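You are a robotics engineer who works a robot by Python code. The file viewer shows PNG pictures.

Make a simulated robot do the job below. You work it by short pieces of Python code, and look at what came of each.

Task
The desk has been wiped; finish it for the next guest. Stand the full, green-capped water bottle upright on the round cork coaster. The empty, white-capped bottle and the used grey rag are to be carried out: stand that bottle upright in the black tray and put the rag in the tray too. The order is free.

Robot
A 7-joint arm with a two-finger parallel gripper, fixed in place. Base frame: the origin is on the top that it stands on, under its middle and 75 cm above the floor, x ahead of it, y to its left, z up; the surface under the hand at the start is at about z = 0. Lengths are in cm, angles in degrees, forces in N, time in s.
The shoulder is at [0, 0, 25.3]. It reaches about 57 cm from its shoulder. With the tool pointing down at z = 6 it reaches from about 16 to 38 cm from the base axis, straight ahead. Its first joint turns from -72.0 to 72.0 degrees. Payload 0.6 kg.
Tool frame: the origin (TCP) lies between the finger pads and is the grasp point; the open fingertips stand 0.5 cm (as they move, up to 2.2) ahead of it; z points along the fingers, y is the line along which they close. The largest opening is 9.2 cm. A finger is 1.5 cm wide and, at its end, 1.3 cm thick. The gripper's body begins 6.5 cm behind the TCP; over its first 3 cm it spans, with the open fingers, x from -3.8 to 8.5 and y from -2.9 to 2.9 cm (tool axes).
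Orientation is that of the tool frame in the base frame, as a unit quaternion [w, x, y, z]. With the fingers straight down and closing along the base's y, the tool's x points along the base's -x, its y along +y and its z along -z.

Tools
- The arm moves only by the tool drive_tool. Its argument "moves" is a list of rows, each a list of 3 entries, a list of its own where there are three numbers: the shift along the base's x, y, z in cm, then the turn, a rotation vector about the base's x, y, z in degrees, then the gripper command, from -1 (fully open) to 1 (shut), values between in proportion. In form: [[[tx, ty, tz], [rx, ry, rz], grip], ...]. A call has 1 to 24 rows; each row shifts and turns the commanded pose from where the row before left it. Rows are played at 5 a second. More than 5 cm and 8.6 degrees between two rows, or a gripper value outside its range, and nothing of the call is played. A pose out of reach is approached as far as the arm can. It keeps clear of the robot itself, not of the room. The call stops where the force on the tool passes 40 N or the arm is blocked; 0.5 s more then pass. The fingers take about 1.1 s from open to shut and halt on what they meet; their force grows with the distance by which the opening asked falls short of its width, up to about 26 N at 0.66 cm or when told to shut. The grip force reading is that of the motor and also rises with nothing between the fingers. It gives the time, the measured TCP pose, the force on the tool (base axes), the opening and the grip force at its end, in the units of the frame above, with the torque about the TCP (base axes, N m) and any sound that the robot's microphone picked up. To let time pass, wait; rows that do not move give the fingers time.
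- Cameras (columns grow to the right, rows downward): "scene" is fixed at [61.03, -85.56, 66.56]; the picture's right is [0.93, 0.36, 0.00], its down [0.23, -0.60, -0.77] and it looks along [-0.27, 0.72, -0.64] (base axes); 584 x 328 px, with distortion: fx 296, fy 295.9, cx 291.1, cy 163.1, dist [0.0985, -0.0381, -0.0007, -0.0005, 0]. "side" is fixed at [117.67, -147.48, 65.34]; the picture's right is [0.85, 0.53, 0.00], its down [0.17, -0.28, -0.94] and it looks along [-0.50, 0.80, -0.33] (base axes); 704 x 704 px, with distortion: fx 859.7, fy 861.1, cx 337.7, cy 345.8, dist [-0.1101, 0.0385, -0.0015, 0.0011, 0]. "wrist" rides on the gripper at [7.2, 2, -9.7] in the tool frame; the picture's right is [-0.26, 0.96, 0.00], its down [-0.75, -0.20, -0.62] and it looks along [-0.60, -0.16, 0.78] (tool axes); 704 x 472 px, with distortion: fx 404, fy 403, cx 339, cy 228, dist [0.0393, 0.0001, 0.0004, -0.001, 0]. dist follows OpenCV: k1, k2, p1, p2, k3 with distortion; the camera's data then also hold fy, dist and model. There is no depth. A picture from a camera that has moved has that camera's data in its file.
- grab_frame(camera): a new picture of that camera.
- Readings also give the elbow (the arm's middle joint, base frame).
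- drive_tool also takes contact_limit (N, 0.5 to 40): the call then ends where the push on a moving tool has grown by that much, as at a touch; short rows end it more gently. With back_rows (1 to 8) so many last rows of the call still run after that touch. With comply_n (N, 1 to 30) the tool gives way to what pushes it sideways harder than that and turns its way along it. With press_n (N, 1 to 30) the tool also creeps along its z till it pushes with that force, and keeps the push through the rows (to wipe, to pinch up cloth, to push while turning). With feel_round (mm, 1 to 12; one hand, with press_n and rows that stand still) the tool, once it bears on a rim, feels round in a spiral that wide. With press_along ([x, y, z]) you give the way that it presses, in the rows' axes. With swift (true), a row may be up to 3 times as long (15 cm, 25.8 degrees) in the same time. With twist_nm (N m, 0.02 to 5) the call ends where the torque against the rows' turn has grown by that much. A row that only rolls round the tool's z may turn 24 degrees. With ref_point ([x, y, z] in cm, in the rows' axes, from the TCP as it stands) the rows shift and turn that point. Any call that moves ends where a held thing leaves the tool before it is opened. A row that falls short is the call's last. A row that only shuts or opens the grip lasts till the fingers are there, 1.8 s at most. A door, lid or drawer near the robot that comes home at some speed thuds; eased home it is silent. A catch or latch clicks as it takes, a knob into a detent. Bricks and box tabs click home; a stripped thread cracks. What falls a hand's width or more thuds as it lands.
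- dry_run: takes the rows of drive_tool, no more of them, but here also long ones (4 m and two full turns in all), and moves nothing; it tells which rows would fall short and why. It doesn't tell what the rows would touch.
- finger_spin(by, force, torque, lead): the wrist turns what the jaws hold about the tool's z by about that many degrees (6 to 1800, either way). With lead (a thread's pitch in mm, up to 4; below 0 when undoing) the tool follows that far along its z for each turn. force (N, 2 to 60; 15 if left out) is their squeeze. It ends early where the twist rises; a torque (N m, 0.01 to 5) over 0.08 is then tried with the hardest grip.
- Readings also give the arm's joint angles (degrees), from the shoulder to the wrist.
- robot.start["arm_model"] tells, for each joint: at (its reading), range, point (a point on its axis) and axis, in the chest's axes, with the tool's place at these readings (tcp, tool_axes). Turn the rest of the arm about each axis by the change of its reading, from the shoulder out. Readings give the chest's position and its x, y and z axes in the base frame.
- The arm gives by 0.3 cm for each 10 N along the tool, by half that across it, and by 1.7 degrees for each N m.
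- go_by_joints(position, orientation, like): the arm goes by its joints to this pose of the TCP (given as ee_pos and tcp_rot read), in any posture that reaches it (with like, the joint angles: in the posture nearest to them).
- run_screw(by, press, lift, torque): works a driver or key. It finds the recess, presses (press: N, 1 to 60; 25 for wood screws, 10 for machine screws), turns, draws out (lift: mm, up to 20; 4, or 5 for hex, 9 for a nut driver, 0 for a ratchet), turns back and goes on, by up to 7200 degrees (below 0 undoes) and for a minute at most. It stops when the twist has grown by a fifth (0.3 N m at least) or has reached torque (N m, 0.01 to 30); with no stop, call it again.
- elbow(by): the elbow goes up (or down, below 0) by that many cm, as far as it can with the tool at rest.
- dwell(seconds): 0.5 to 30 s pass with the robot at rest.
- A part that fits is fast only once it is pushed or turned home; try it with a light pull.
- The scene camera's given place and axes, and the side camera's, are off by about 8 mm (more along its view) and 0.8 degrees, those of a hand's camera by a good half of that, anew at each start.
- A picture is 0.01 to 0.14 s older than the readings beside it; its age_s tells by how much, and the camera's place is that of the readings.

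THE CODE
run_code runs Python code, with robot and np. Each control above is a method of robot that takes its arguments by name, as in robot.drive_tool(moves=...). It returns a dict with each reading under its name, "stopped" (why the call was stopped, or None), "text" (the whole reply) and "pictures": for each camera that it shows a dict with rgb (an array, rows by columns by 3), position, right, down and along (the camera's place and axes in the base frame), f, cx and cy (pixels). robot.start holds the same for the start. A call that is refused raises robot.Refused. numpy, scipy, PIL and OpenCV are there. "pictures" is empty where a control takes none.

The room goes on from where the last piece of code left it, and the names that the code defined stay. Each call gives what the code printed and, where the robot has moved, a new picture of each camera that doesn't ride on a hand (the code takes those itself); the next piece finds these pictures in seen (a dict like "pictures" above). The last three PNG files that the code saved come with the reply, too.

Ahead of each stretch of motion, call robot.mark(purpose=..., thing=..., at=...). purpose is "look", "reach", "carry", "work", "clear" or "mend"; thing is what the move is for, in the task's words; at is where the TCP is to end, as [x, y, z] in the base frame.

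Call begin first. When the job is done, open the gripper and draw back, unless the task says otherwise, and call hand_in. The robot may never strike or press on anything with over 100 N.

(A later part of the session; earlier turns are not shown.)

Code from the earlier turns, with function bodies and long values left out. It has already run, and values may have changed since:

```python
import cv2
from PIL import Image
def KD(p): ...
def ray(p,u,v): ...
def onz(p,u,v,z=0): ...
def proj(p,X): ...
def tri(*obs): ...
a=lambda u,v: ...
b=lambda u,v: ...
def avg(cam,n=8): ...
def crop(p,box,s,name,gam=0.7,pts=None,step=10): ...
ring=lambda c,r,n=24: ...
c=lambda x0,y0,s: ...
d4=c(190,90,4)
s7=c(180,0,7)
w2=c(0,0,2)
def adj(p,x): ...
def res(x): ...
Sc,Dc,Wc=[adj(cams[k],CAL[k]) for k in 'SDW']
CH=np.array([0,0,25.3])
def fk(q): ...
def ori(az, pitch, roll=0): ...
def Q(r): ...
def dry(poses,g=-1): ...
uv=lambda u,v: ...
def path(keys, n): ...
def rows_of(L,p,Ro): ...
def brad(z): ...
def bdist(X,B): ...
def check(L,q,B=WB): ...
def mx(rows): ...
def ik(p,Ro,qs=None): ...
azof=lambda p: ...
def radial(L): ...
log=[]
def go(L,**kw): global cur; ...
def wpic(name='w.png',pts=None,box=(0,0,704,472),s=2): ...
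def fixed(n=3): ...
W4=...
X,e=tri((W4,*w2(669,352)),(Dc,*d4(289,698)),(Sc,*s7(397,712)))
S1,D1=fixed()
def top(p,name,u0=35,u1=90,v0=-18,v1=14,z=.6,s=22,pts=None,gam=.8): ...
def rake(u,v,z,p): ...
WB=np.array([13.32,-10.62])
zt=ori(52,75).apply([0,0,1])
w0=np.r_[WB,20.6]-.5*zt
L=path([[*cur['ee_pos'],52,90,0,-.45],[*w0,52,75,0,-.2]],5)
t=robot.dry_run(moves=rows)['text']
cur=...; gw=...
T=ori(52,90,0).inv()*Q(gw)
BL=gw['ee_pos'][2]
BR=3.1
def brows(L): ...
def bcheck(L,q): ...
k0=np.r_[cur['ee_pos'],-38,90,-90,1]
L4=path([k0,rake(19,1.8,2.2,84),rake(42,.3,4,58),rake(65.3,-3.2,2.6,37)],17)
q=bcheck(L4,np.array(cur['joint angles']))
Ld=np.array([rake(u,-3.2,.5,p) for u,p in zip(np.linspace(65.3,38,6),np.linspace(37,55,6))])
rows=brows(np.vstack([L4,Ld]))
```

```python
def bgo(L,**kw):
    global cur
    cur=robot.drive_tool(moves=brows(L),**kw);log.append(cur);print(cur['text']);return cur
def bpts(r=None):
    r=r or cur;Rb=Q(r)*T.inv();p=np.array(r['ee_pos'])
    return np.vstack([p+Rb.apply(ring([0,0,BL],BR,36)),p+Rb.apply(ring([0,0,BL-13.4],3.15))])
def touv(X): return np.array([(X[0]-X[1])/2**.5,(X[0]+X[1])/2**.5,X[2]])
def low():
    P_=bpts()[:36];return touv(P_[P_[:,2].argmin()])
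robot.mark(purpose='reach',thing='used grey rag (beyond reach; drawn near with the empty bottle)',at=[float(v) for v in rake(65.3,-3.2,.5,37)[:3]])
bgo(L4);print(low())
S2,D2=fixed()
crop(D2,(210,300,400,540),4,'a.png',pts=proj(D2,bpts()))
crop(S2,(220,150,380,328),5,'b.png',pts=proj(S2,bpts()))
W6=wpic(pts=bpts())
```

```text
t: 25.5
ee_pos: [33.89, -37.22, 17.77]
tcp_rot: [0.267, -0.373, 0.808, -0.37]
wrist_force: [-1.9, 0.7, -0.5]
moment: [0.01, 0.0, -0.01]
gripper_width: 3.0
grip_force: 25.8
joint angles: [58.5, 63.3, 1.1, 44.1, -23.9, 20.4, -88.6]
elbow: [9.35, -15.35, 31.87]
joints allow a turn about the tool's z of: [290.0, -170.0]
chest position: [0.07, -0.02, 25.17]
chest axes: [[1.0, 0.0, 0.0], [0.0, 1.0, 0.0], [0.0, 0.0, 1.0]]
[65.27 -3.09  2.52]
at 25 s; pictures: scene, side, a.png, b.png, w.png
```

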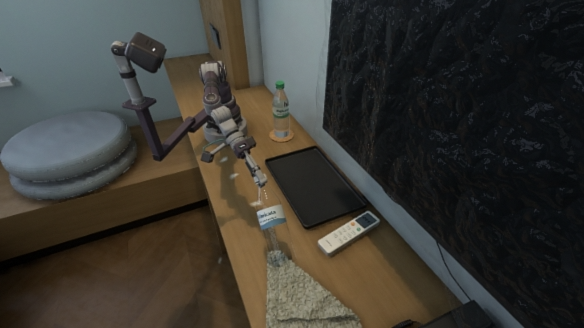

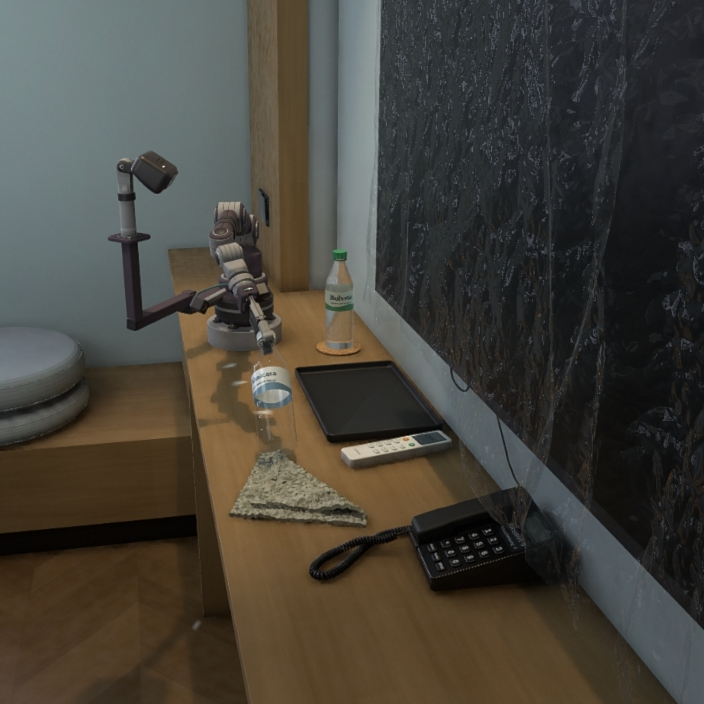

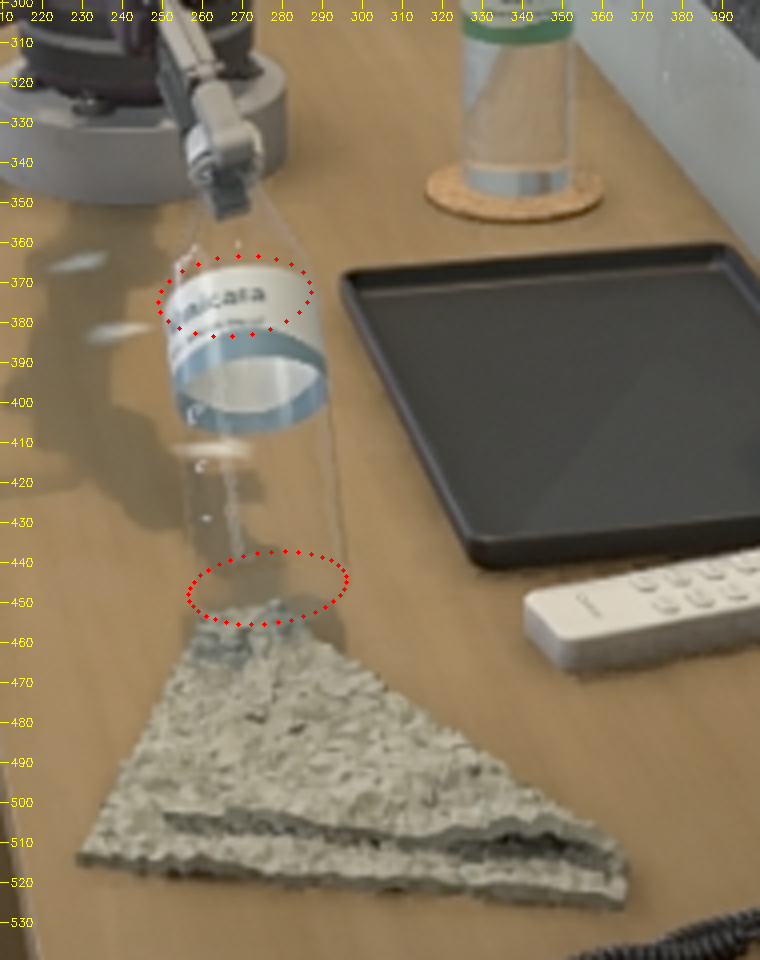

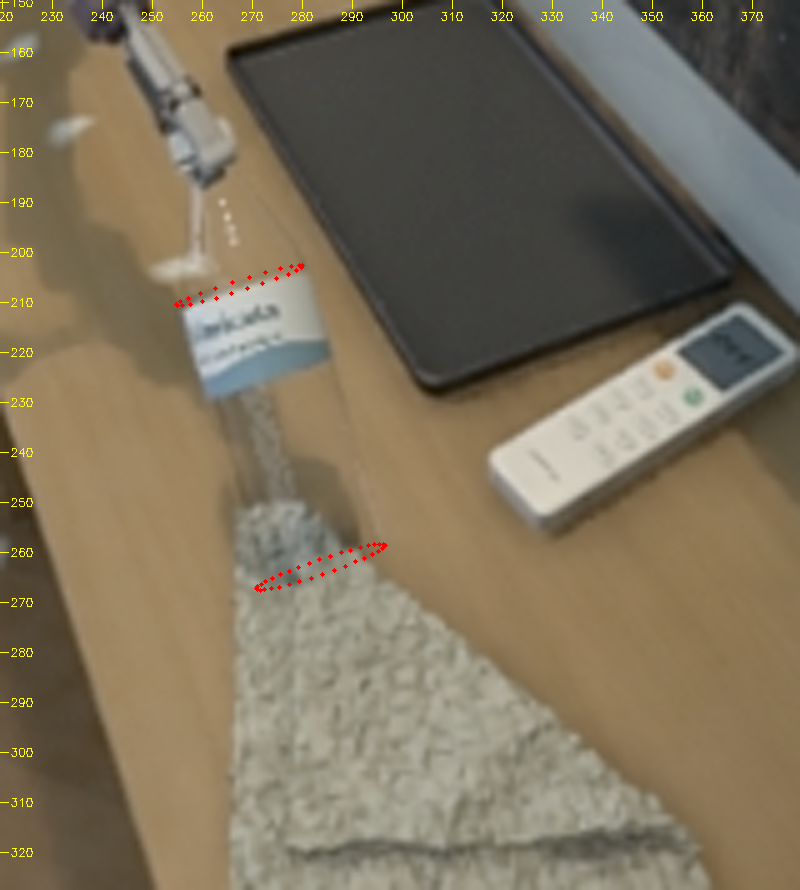

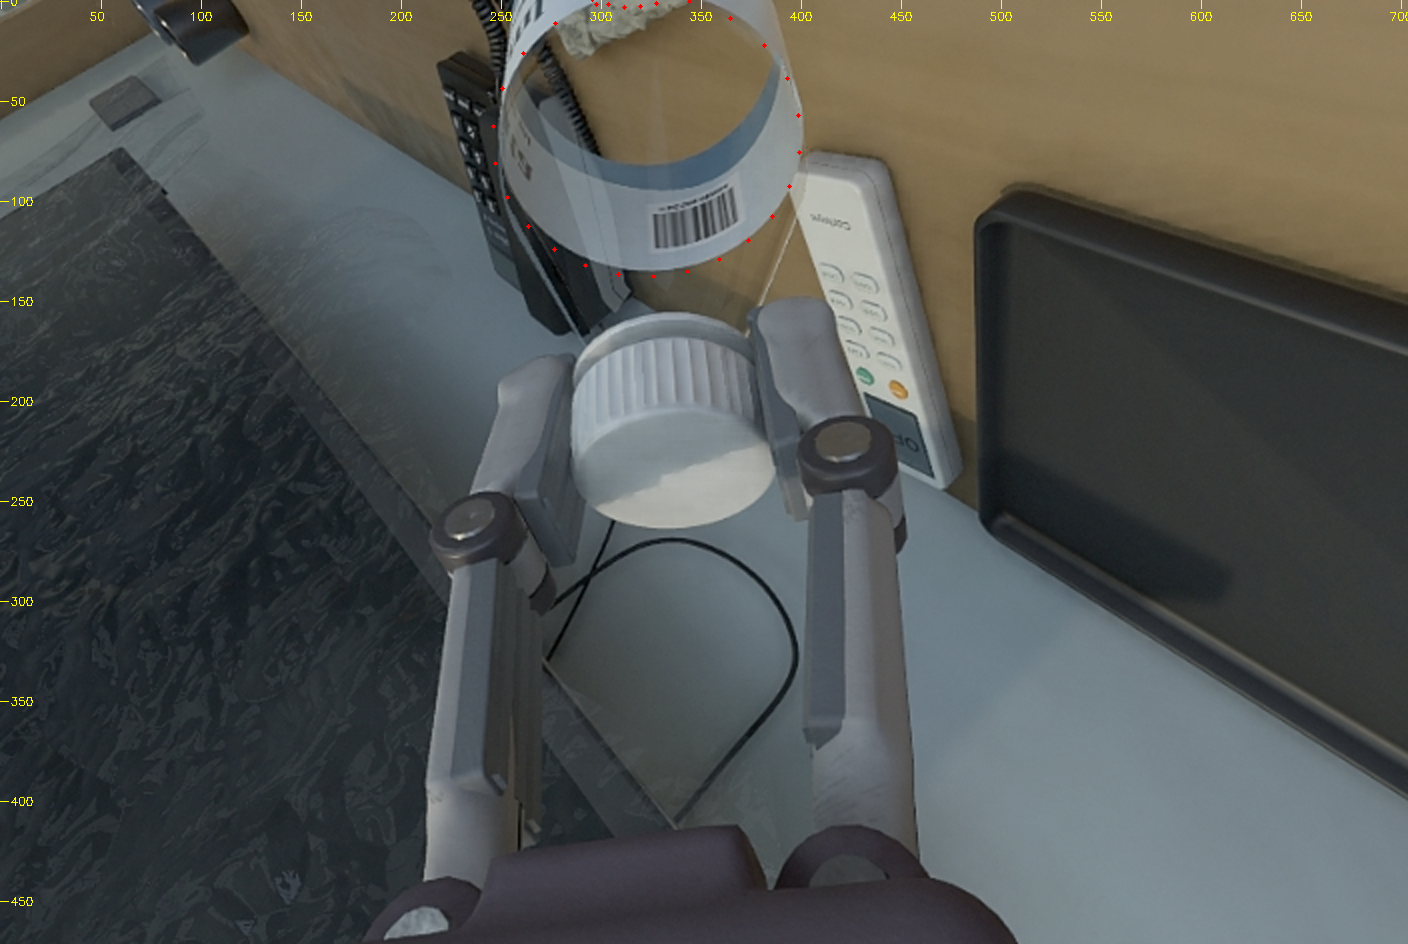

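```python
robot.mark(purpose='work',thing='used grey rag (drawn near with the empty bottle)',at=[float(v) for v in rake(39,-3.5,.5,54)[:3]])
def mv(): m=cur['moment'];return round((m[0]+m[1])/2**.5,3)
d=uv(0,-.1)
rows=[[[d[0],d[1],-.5],[0,0,0],1]]*3+[[[0,0,-.13],[0,0,0],1]]*4
cur=robot.drive_tool(moves=rows,contact_limit=3.5);print(cur['text']);print(low(),mv())
S2,D2=fixed()
crop(D2,(210,380,400,540),5,'a.png')
crop(S2,(220,200,380,328),6,'b.png')
```

```text
t: 27.3
ee_pos: [33.57, -37.57, 15.68]
tcp_rot: [0.267, -0.373, 0.808, -0.37]
wrist_force: [0.5, 1.1, -0.4]
moment: [-0.01, -0.04, 0.0]
gripper_width: 3.0
grip_force: 25.7
joint angles: [58.9, 66.1, 0.5, 44.8, -24.3, 17.1, -89.9]
elbow: [9.66, -15.45, 30.89]
joints allow a turn about the tool's z of: [290.0, -230.0]
chest position: [0.07, -0.02, 25.17]
chest axes: [[1.0, 0.0, 0.0], [0.0, 1.0, 0.0], [0.0, 0.0, 1.0]]
[65.29 -3.56  0.43] -0.035
at 27 s; pictures: scene, side, a.png, b.png
```

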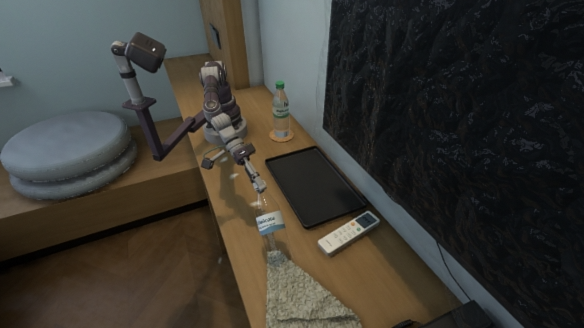

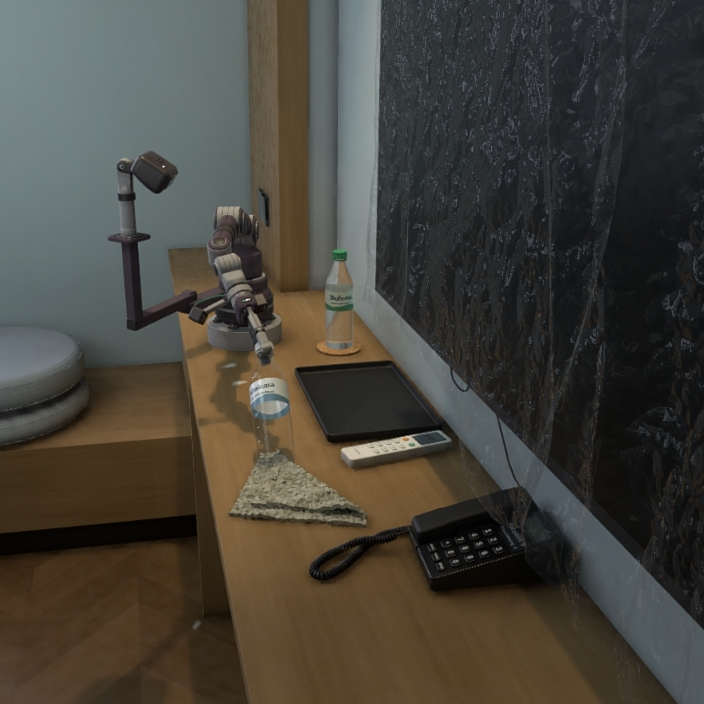

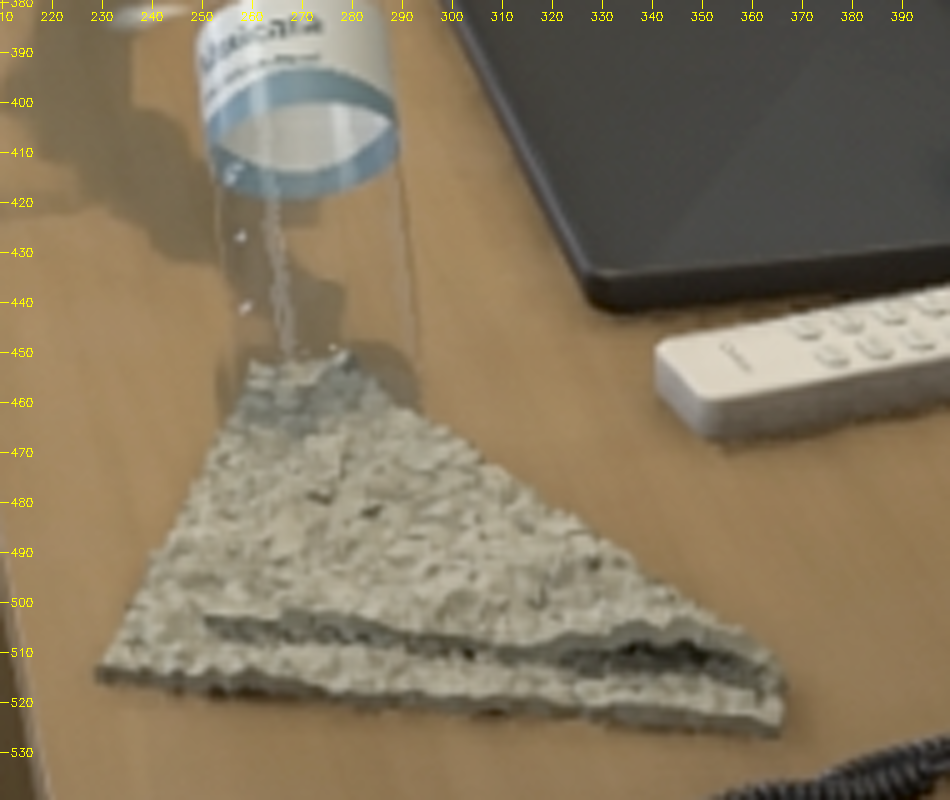

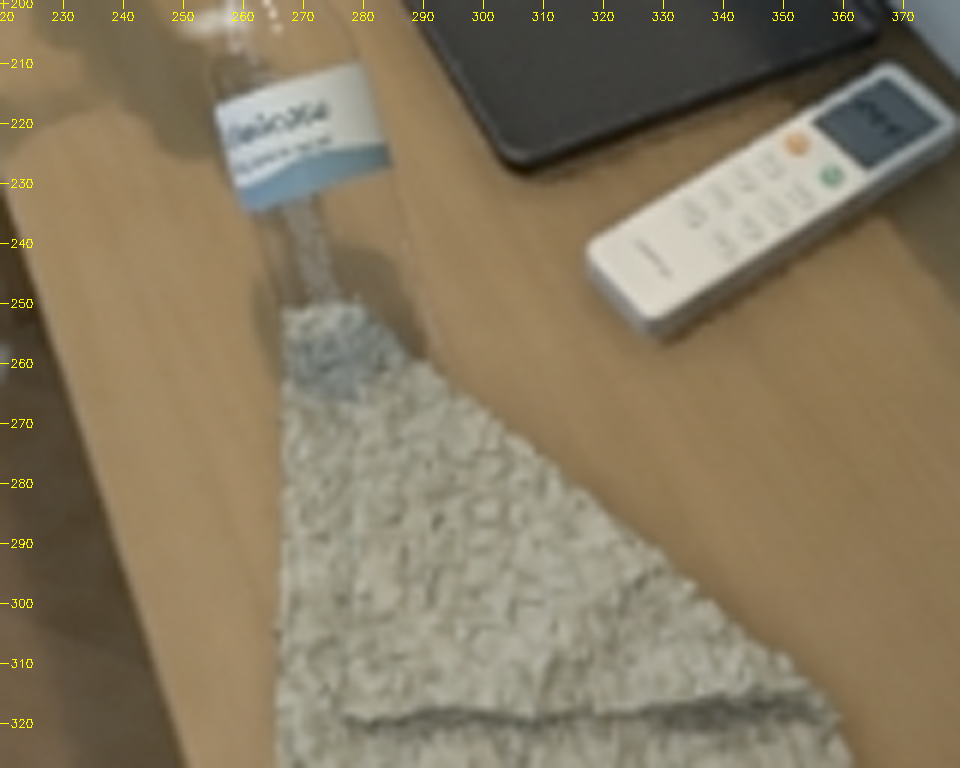

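```python
def step(du,dv,dz): d=uv(du,dv);return [[float(d[0]),float(d[1]),dz],[0,0,0],1]
cur=robot.drive_tool(moves=[step(0,0,-.17),step(-.1,0,-.13),step(-.4,0,0),step(-.6,0,0),step(-.6,0,0)]);print(cur['text']);print(low(),mv())
S3,D3=fixed()
Image.fromarray(np.hstack([top(S2,None,50),top(S3,None,50)])).save('a.png')
crop(D3,(210,380,400,540),5,'b.png')
W7=wpic(box=(200,0,500,300))
```

```text
t: 28.8
ee_pos: [32.38, -36.27, 15.43]
tcp_rot: [0.268, -0.373, 0.806, -0.373]
wrist_force: [-0.2, 0.3, 1.2]
moment: [-0.13, -0.07, -0.04]
gripper_width: 3.0
grip_force: 25.8
joint angles: [58.5, 58.8, -1.8, 60.3, -25.3, 8.7, -92.1]
elbow: [8.9, -14.6, 33.03]
joints allow a turn about the tool's z of: [280.0, -240.0]
chest position: [0.07, -0.02, 25.17]
chest axes: [[1.0, 0.0, 0.0], [0.0, 1.0, 0.0], [0.0, 0.0, 1.0]]
[63.65 -3.48  0.29] -0.141
at 29 s; pictures: scene, side, a.png, b.png, w.png
```

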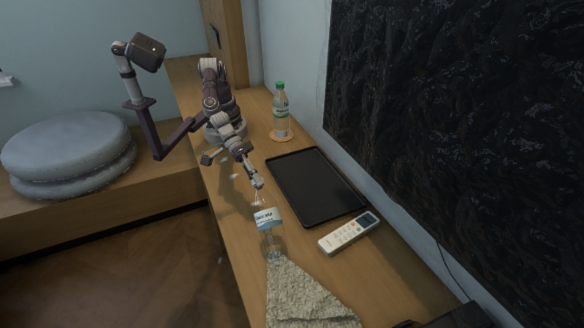

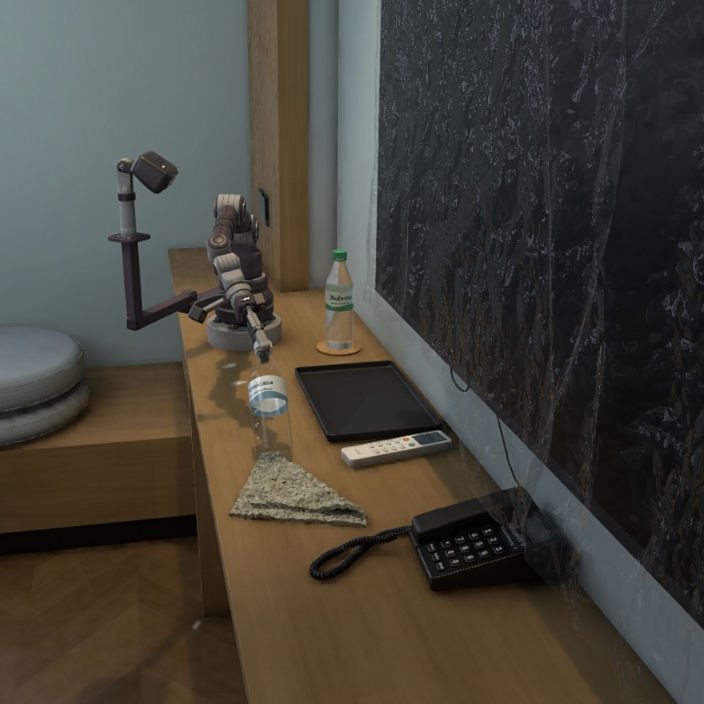

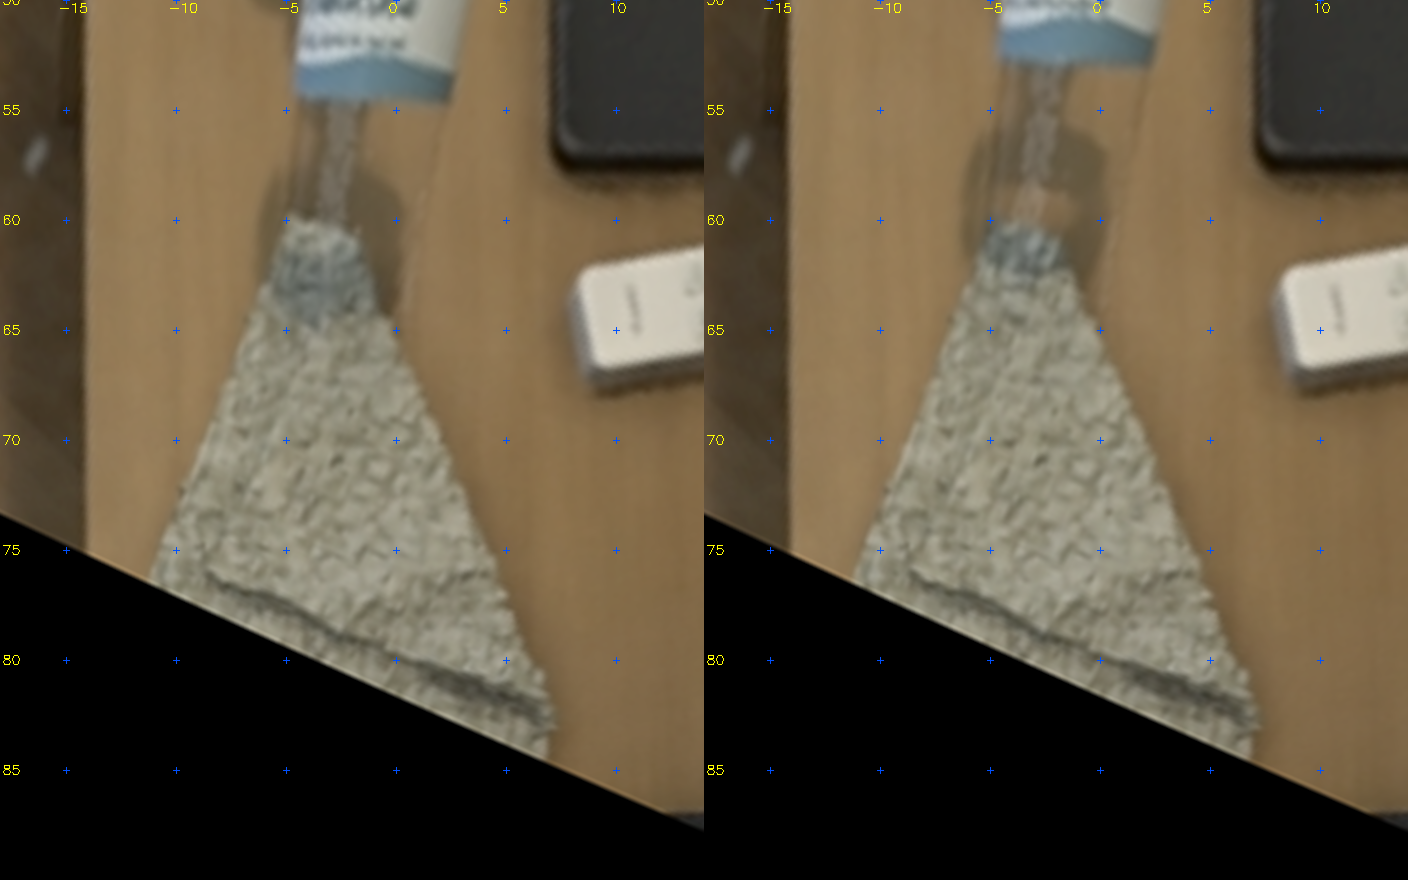

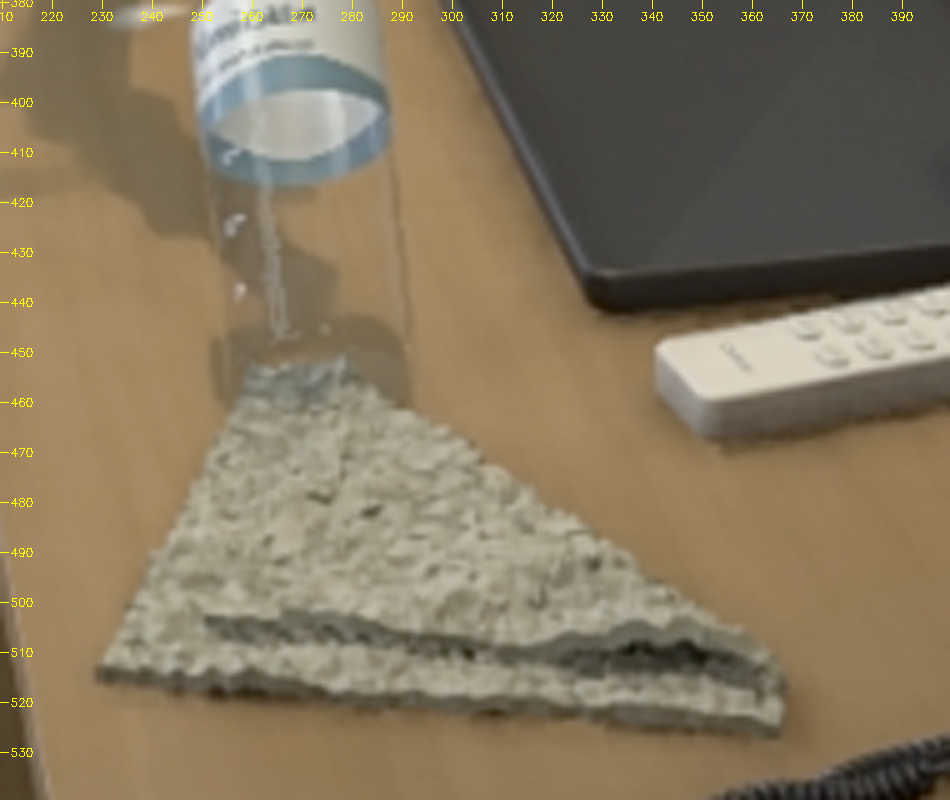

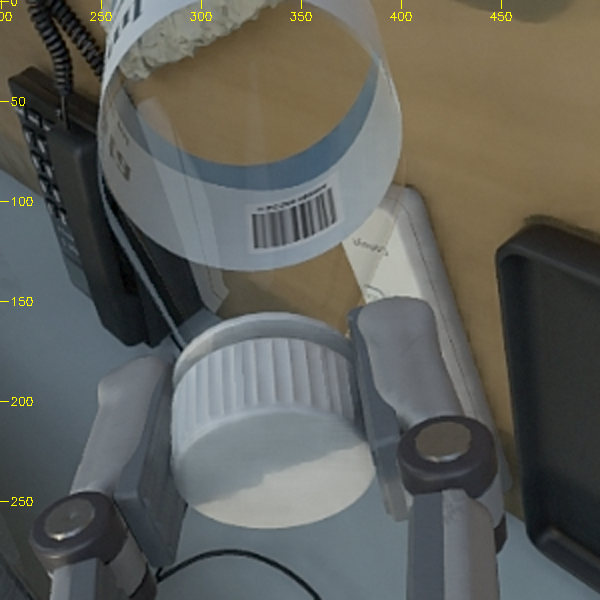

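```python
cur=robot.drive_tool(moves=[step(0,0,-.2),step(0,0,-.13),step(-.4,0,0),step(-.5,0,0),step(-.4,0,0)]);print(cur['text']);print(low(),mv())
S4,D4=fixed()
Image.fromarray(np.hstack([top(S3,None,50),top(S4,None,50)])).save('a.png')
crop(D4,(210,380,400,540),5,'b.png')
W7=wpic(box=(200,0,500,300))
```

```text
t: 30.4
ee_pos: [31.58, -35.49, 15.32]
tcp_rot: [0.267, -0.372, 0.806, -0.374]
wrist_force: [0.7, -0.7, 0.9]
moment: [-0.27, -0.13, -0.1]
gripper_width: 3.0
grip_force: 26.1
joint angles: [58.5, 55.0, -2.9, 69.0, -26.0, 4.0, -94.0]
elbow: [8.97, -14.56, 34.29]
joints allow a turn about the tool's z of: [280.0, -230.0]
chest position: [0.07, -0.02, 25.17]
chest axes: [[1.0, 0.0, 0.0], [0.0, 1.0, 0.0], [0.0, 0.0, 1.0]]
[62.55 -3.56  0.2 ] -0.283
at 30 s; pictures: scene, side, a.png, b.png, w.png
```

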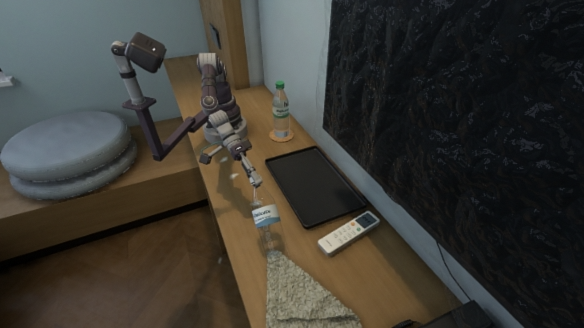

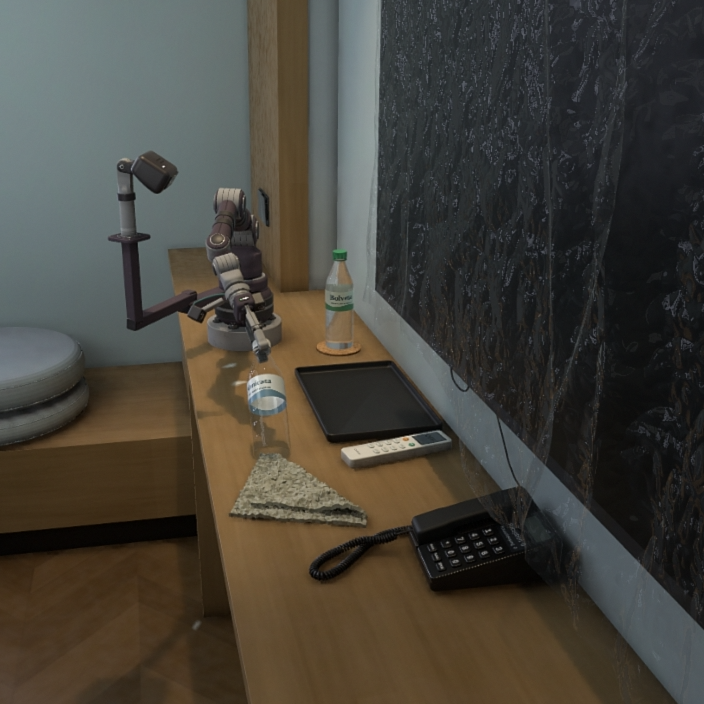

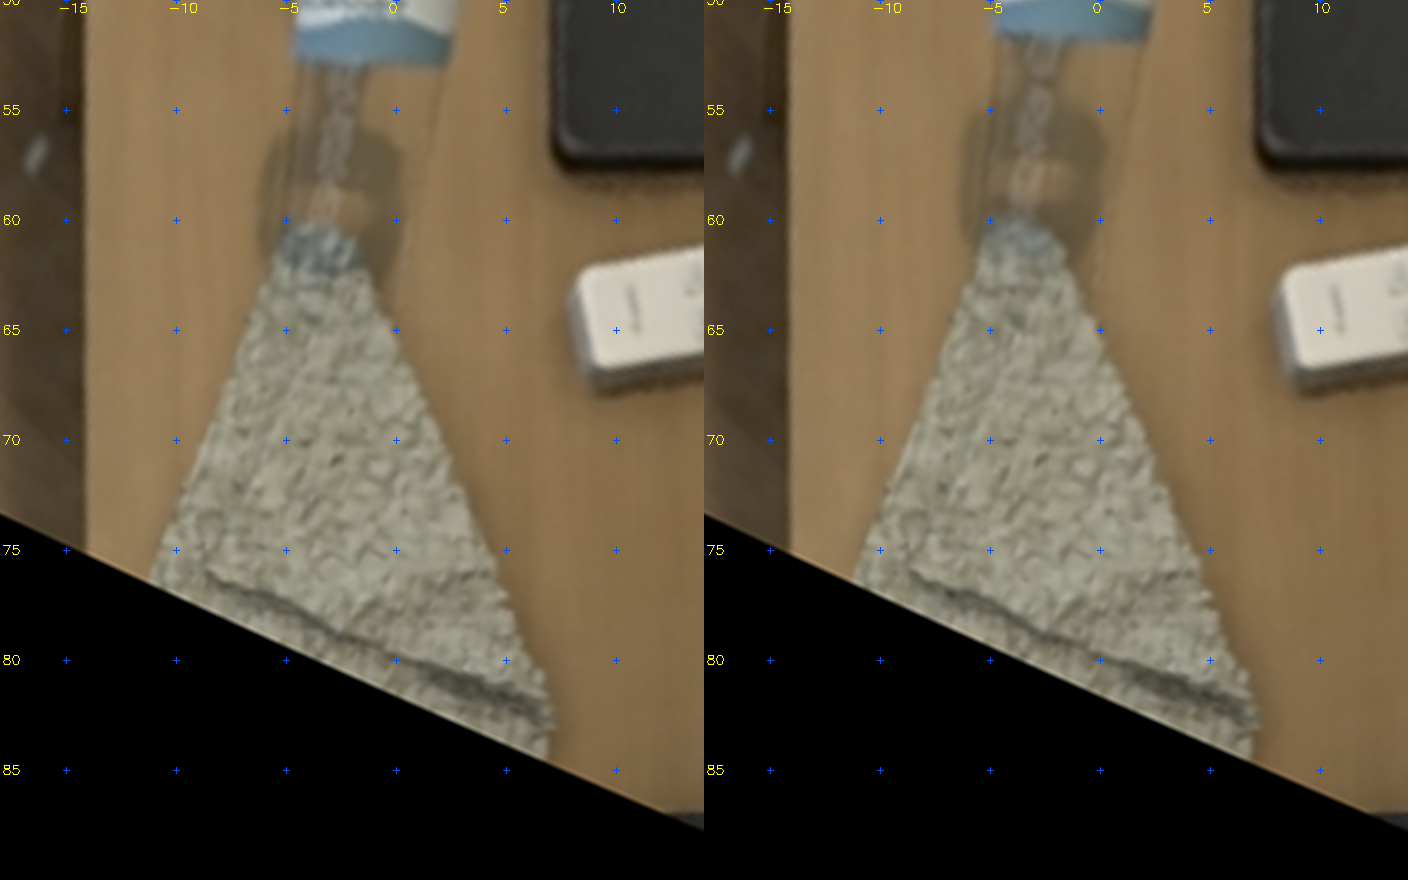

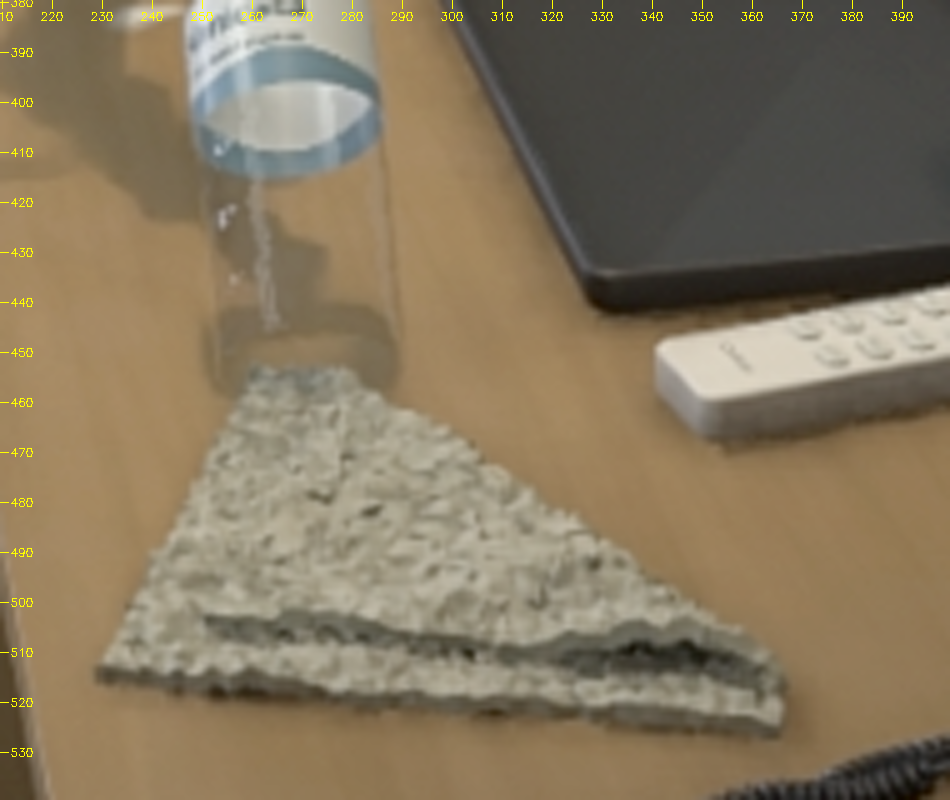

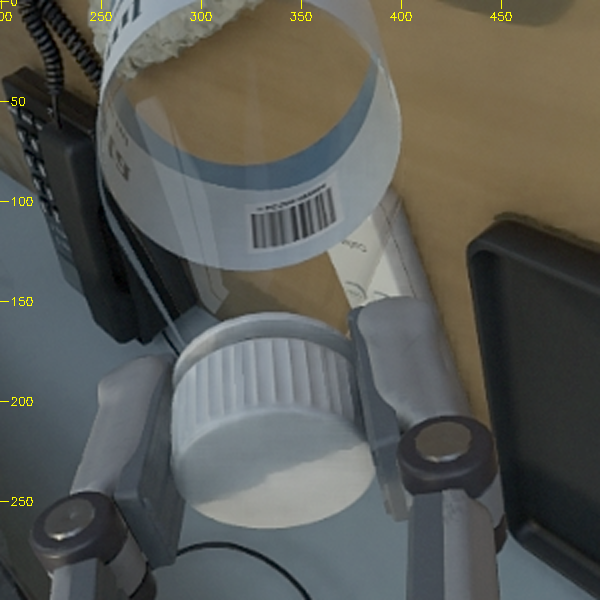

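```python
r=robot.dwell(seconds=2);print(r['text'])
S5,D5=fixed(6)
A=top(S1,None,55,88,-16,10,s=26);B=top(S5,None,55,88,-16,10,s=26)
Image.fromarray(np.hstack([A,B])).save('a.png')
ga,gb=[cv2.cvtColor(i,cv2.COLOR_RGB2GRAY).astype(np.float32) for i in (A,B)]
for u,v in [(64,-3.3),(67.5,-2.5),(72.5,-2.5),(77.5,2.5)]:
    i,j=int((u-55)*26),int((v+16)*26);h=50
    m=cv2.matchTemplate(gb[i-h-20:i+h+20,j-h-20:j+h+20],ga[i-h:i+h,j-h:j+h],cv2.TM_CCOEFF_NORMED);print(u,v,(np.array(np.unravel_index(m.argmax(),m.shape))-20)/26,m.max())
crop(D5,(220,435,380,535),8,'b.png')
crop(D1,(220,435,380,535),8,'w.png')
```

```text
t: 32.4
ee_pos: [31.59, -35.51, 15.27]
tcp_rot: [0.267, -0.373, 0.806, -0.374]
wrist_force: [-0.5, -0.9, 1.0]
mean force: [-0.21, -0.19, 1.59]
moment: [-0.27, -0.18, -0.05]
gripper_width: 3.0
grip_force: 26.1
joint angles: [58.6, 55.1, -2.9, 68.8, -26.1, 4.0, -94.0]
elbow: [8.64, -14.8, 34.42]
chest position: [0.07, -0.02, 25.17]
chest axes: [[1.0, 0.0, 0.0], [0.0, 1.0, 0.0], [0.0, 0.0, 1.0]]
64 -3.3 [ 0.08 -0.04] 0.7190465
67.5 -2.5 [-0.04  0.  ] 0.92174774
72.5 -2.5 [-0.08  0.04] 0.95994467
77.5 2.5 [0. 0.] 0.9871263
at 32 s; pictures: scene, side, a.png, b.png, w.png
```

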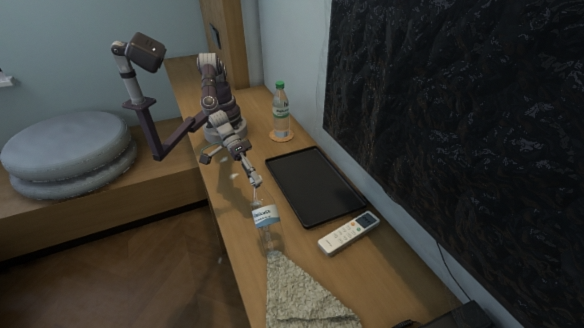

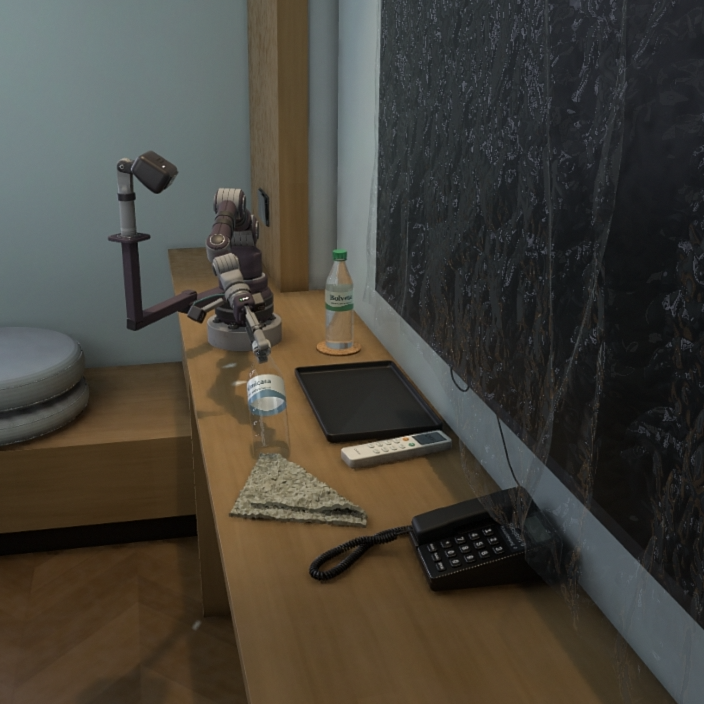

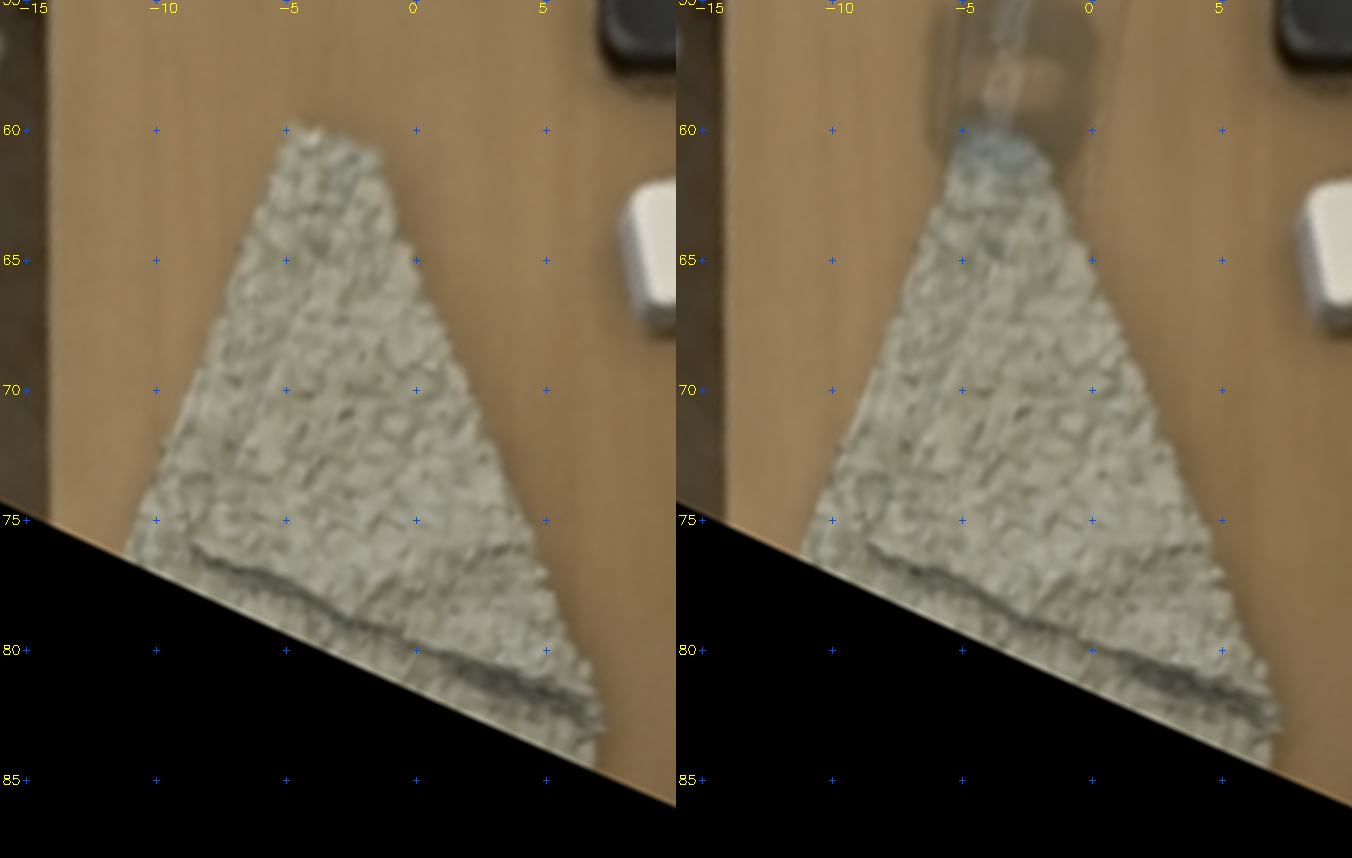

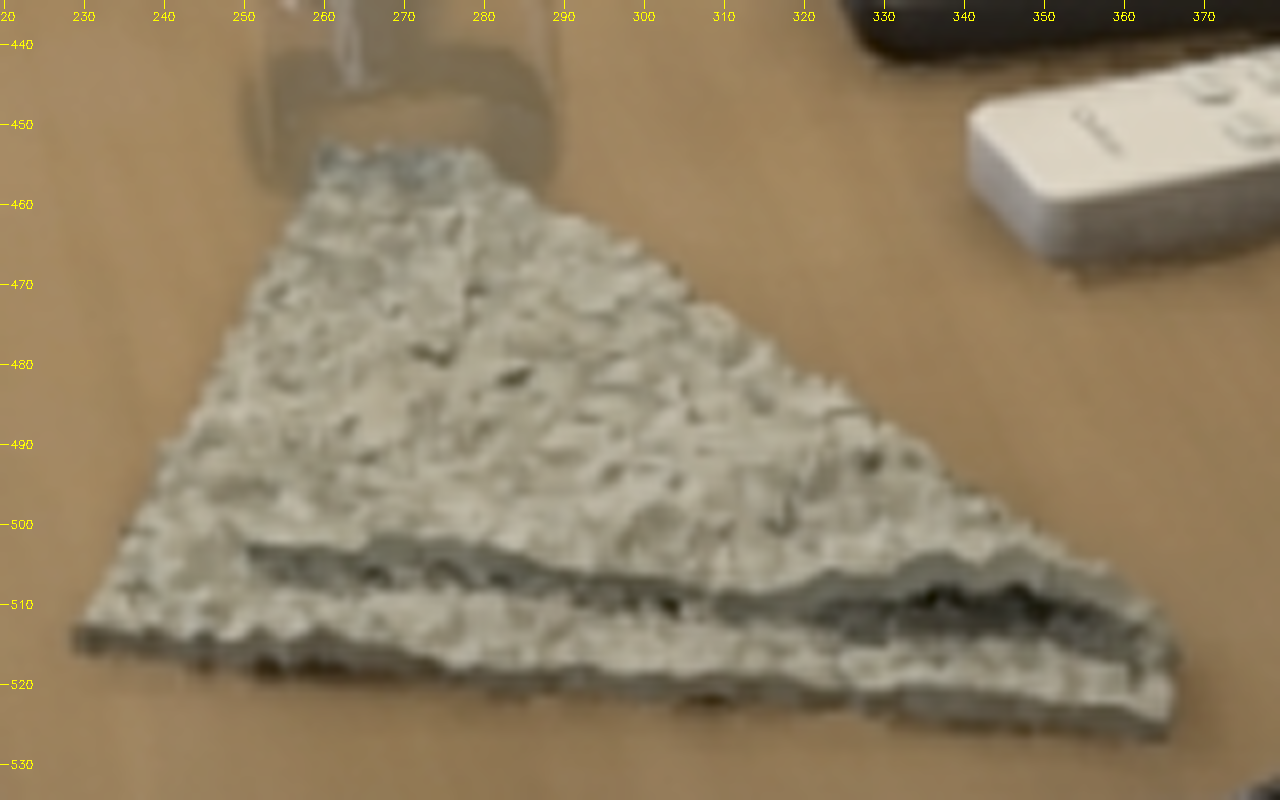

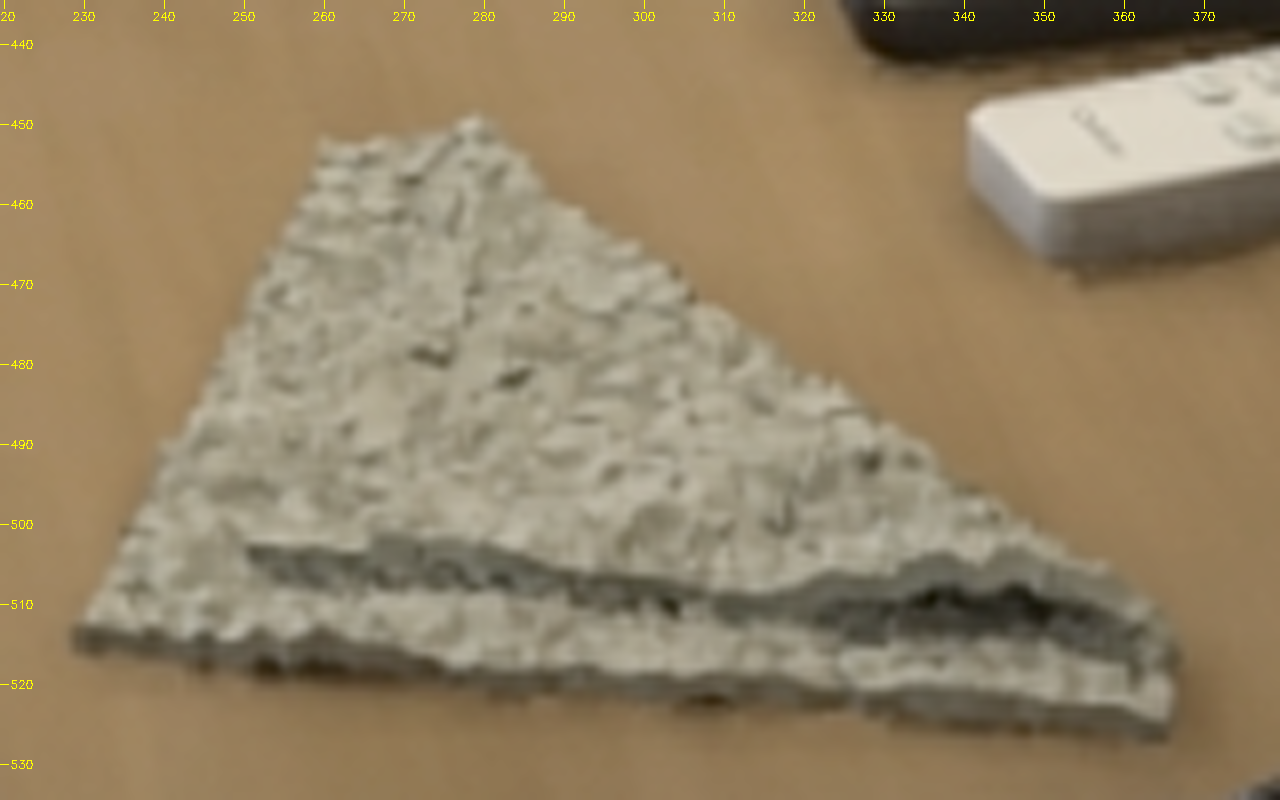

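```python
def bnow():
    Rb=Q(cur)*T.inv();z=Rb.apply([0,0,1]);az=azof(z);p=np.degrees(np.arcsin(-z[2]))
    ro=np.degrees((ori(az,p,0).inv()*Rb).as_rotvec()[2]);return np.r_[cur['ee_pos'],az,p,ro,1]
def show(prev,u0=45):
    global Sx,Dx
    Sx,Dx=fixed()
    Image.fromarray(np.hstack([top(prev,None,u0),top(Sx,None,u0)])).save('a.png')
    crop(Dx,(200,360,400,540),5,'b.png');print(low(),mv());return Sx
robot.mark(purpose='mend',thing='used grey rag (the bottle slid off it)',at=[float(v) for v in rake(69.3,-2.8,.3,32)[:3]])
cur=robot.drive_tool(moves=[step(0,0,.9),step(.4,0,1.1)]);print(low(),mv())
L=path([bnow(),rake(67.5,-3,2,33),rake(69.3,-2.8,1.3,32)],6)
L=np.vstack([L,rake(69.3,-2.8,.7,32),rake(69.3,-2.8,.3,32),rake(69.3,-2.8,0,32)])
t=robot.dry_run(moves=brows(L))['text'];print(t)
if t.startswith('every'):
    bgo(L);print(low(),mv())
    S6=show(S5)
```

```text
[62.68 -3.57  1.9 ] 0.007
every row is in reach
t: 35.5
ee_pos: [36.05, -39.02, 13.95]
tcp_rot: [0.281, -0.375, 0.782, -0.411]
wrist_force: [-0.8, -0.2, 2.6]
moment: [-0.18, -0.19, 0.0]
gripper_width: 3.0
grip_force: 25.7
joint angles: [59.6, 85.7, 30.6, 18.0, -5.4, 26.4, -118.5]
elbow: [10.5, -15.97, 24.47]
joints allow a turn about the tool's z of: [10.0, 0.0]
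chest position: [0.07, -0.02, 25.17]
chest axes: [[1.0, 0.0, 0.0], [0.0, 1.0, 0.0], [0.0, 0.0, 1.0]]
[69.53 -2.76  0.28] -0.262
[69.53 -2.76  0.28] -0.262
at 36 s; pictures: scene, side, a.png, b.png
```

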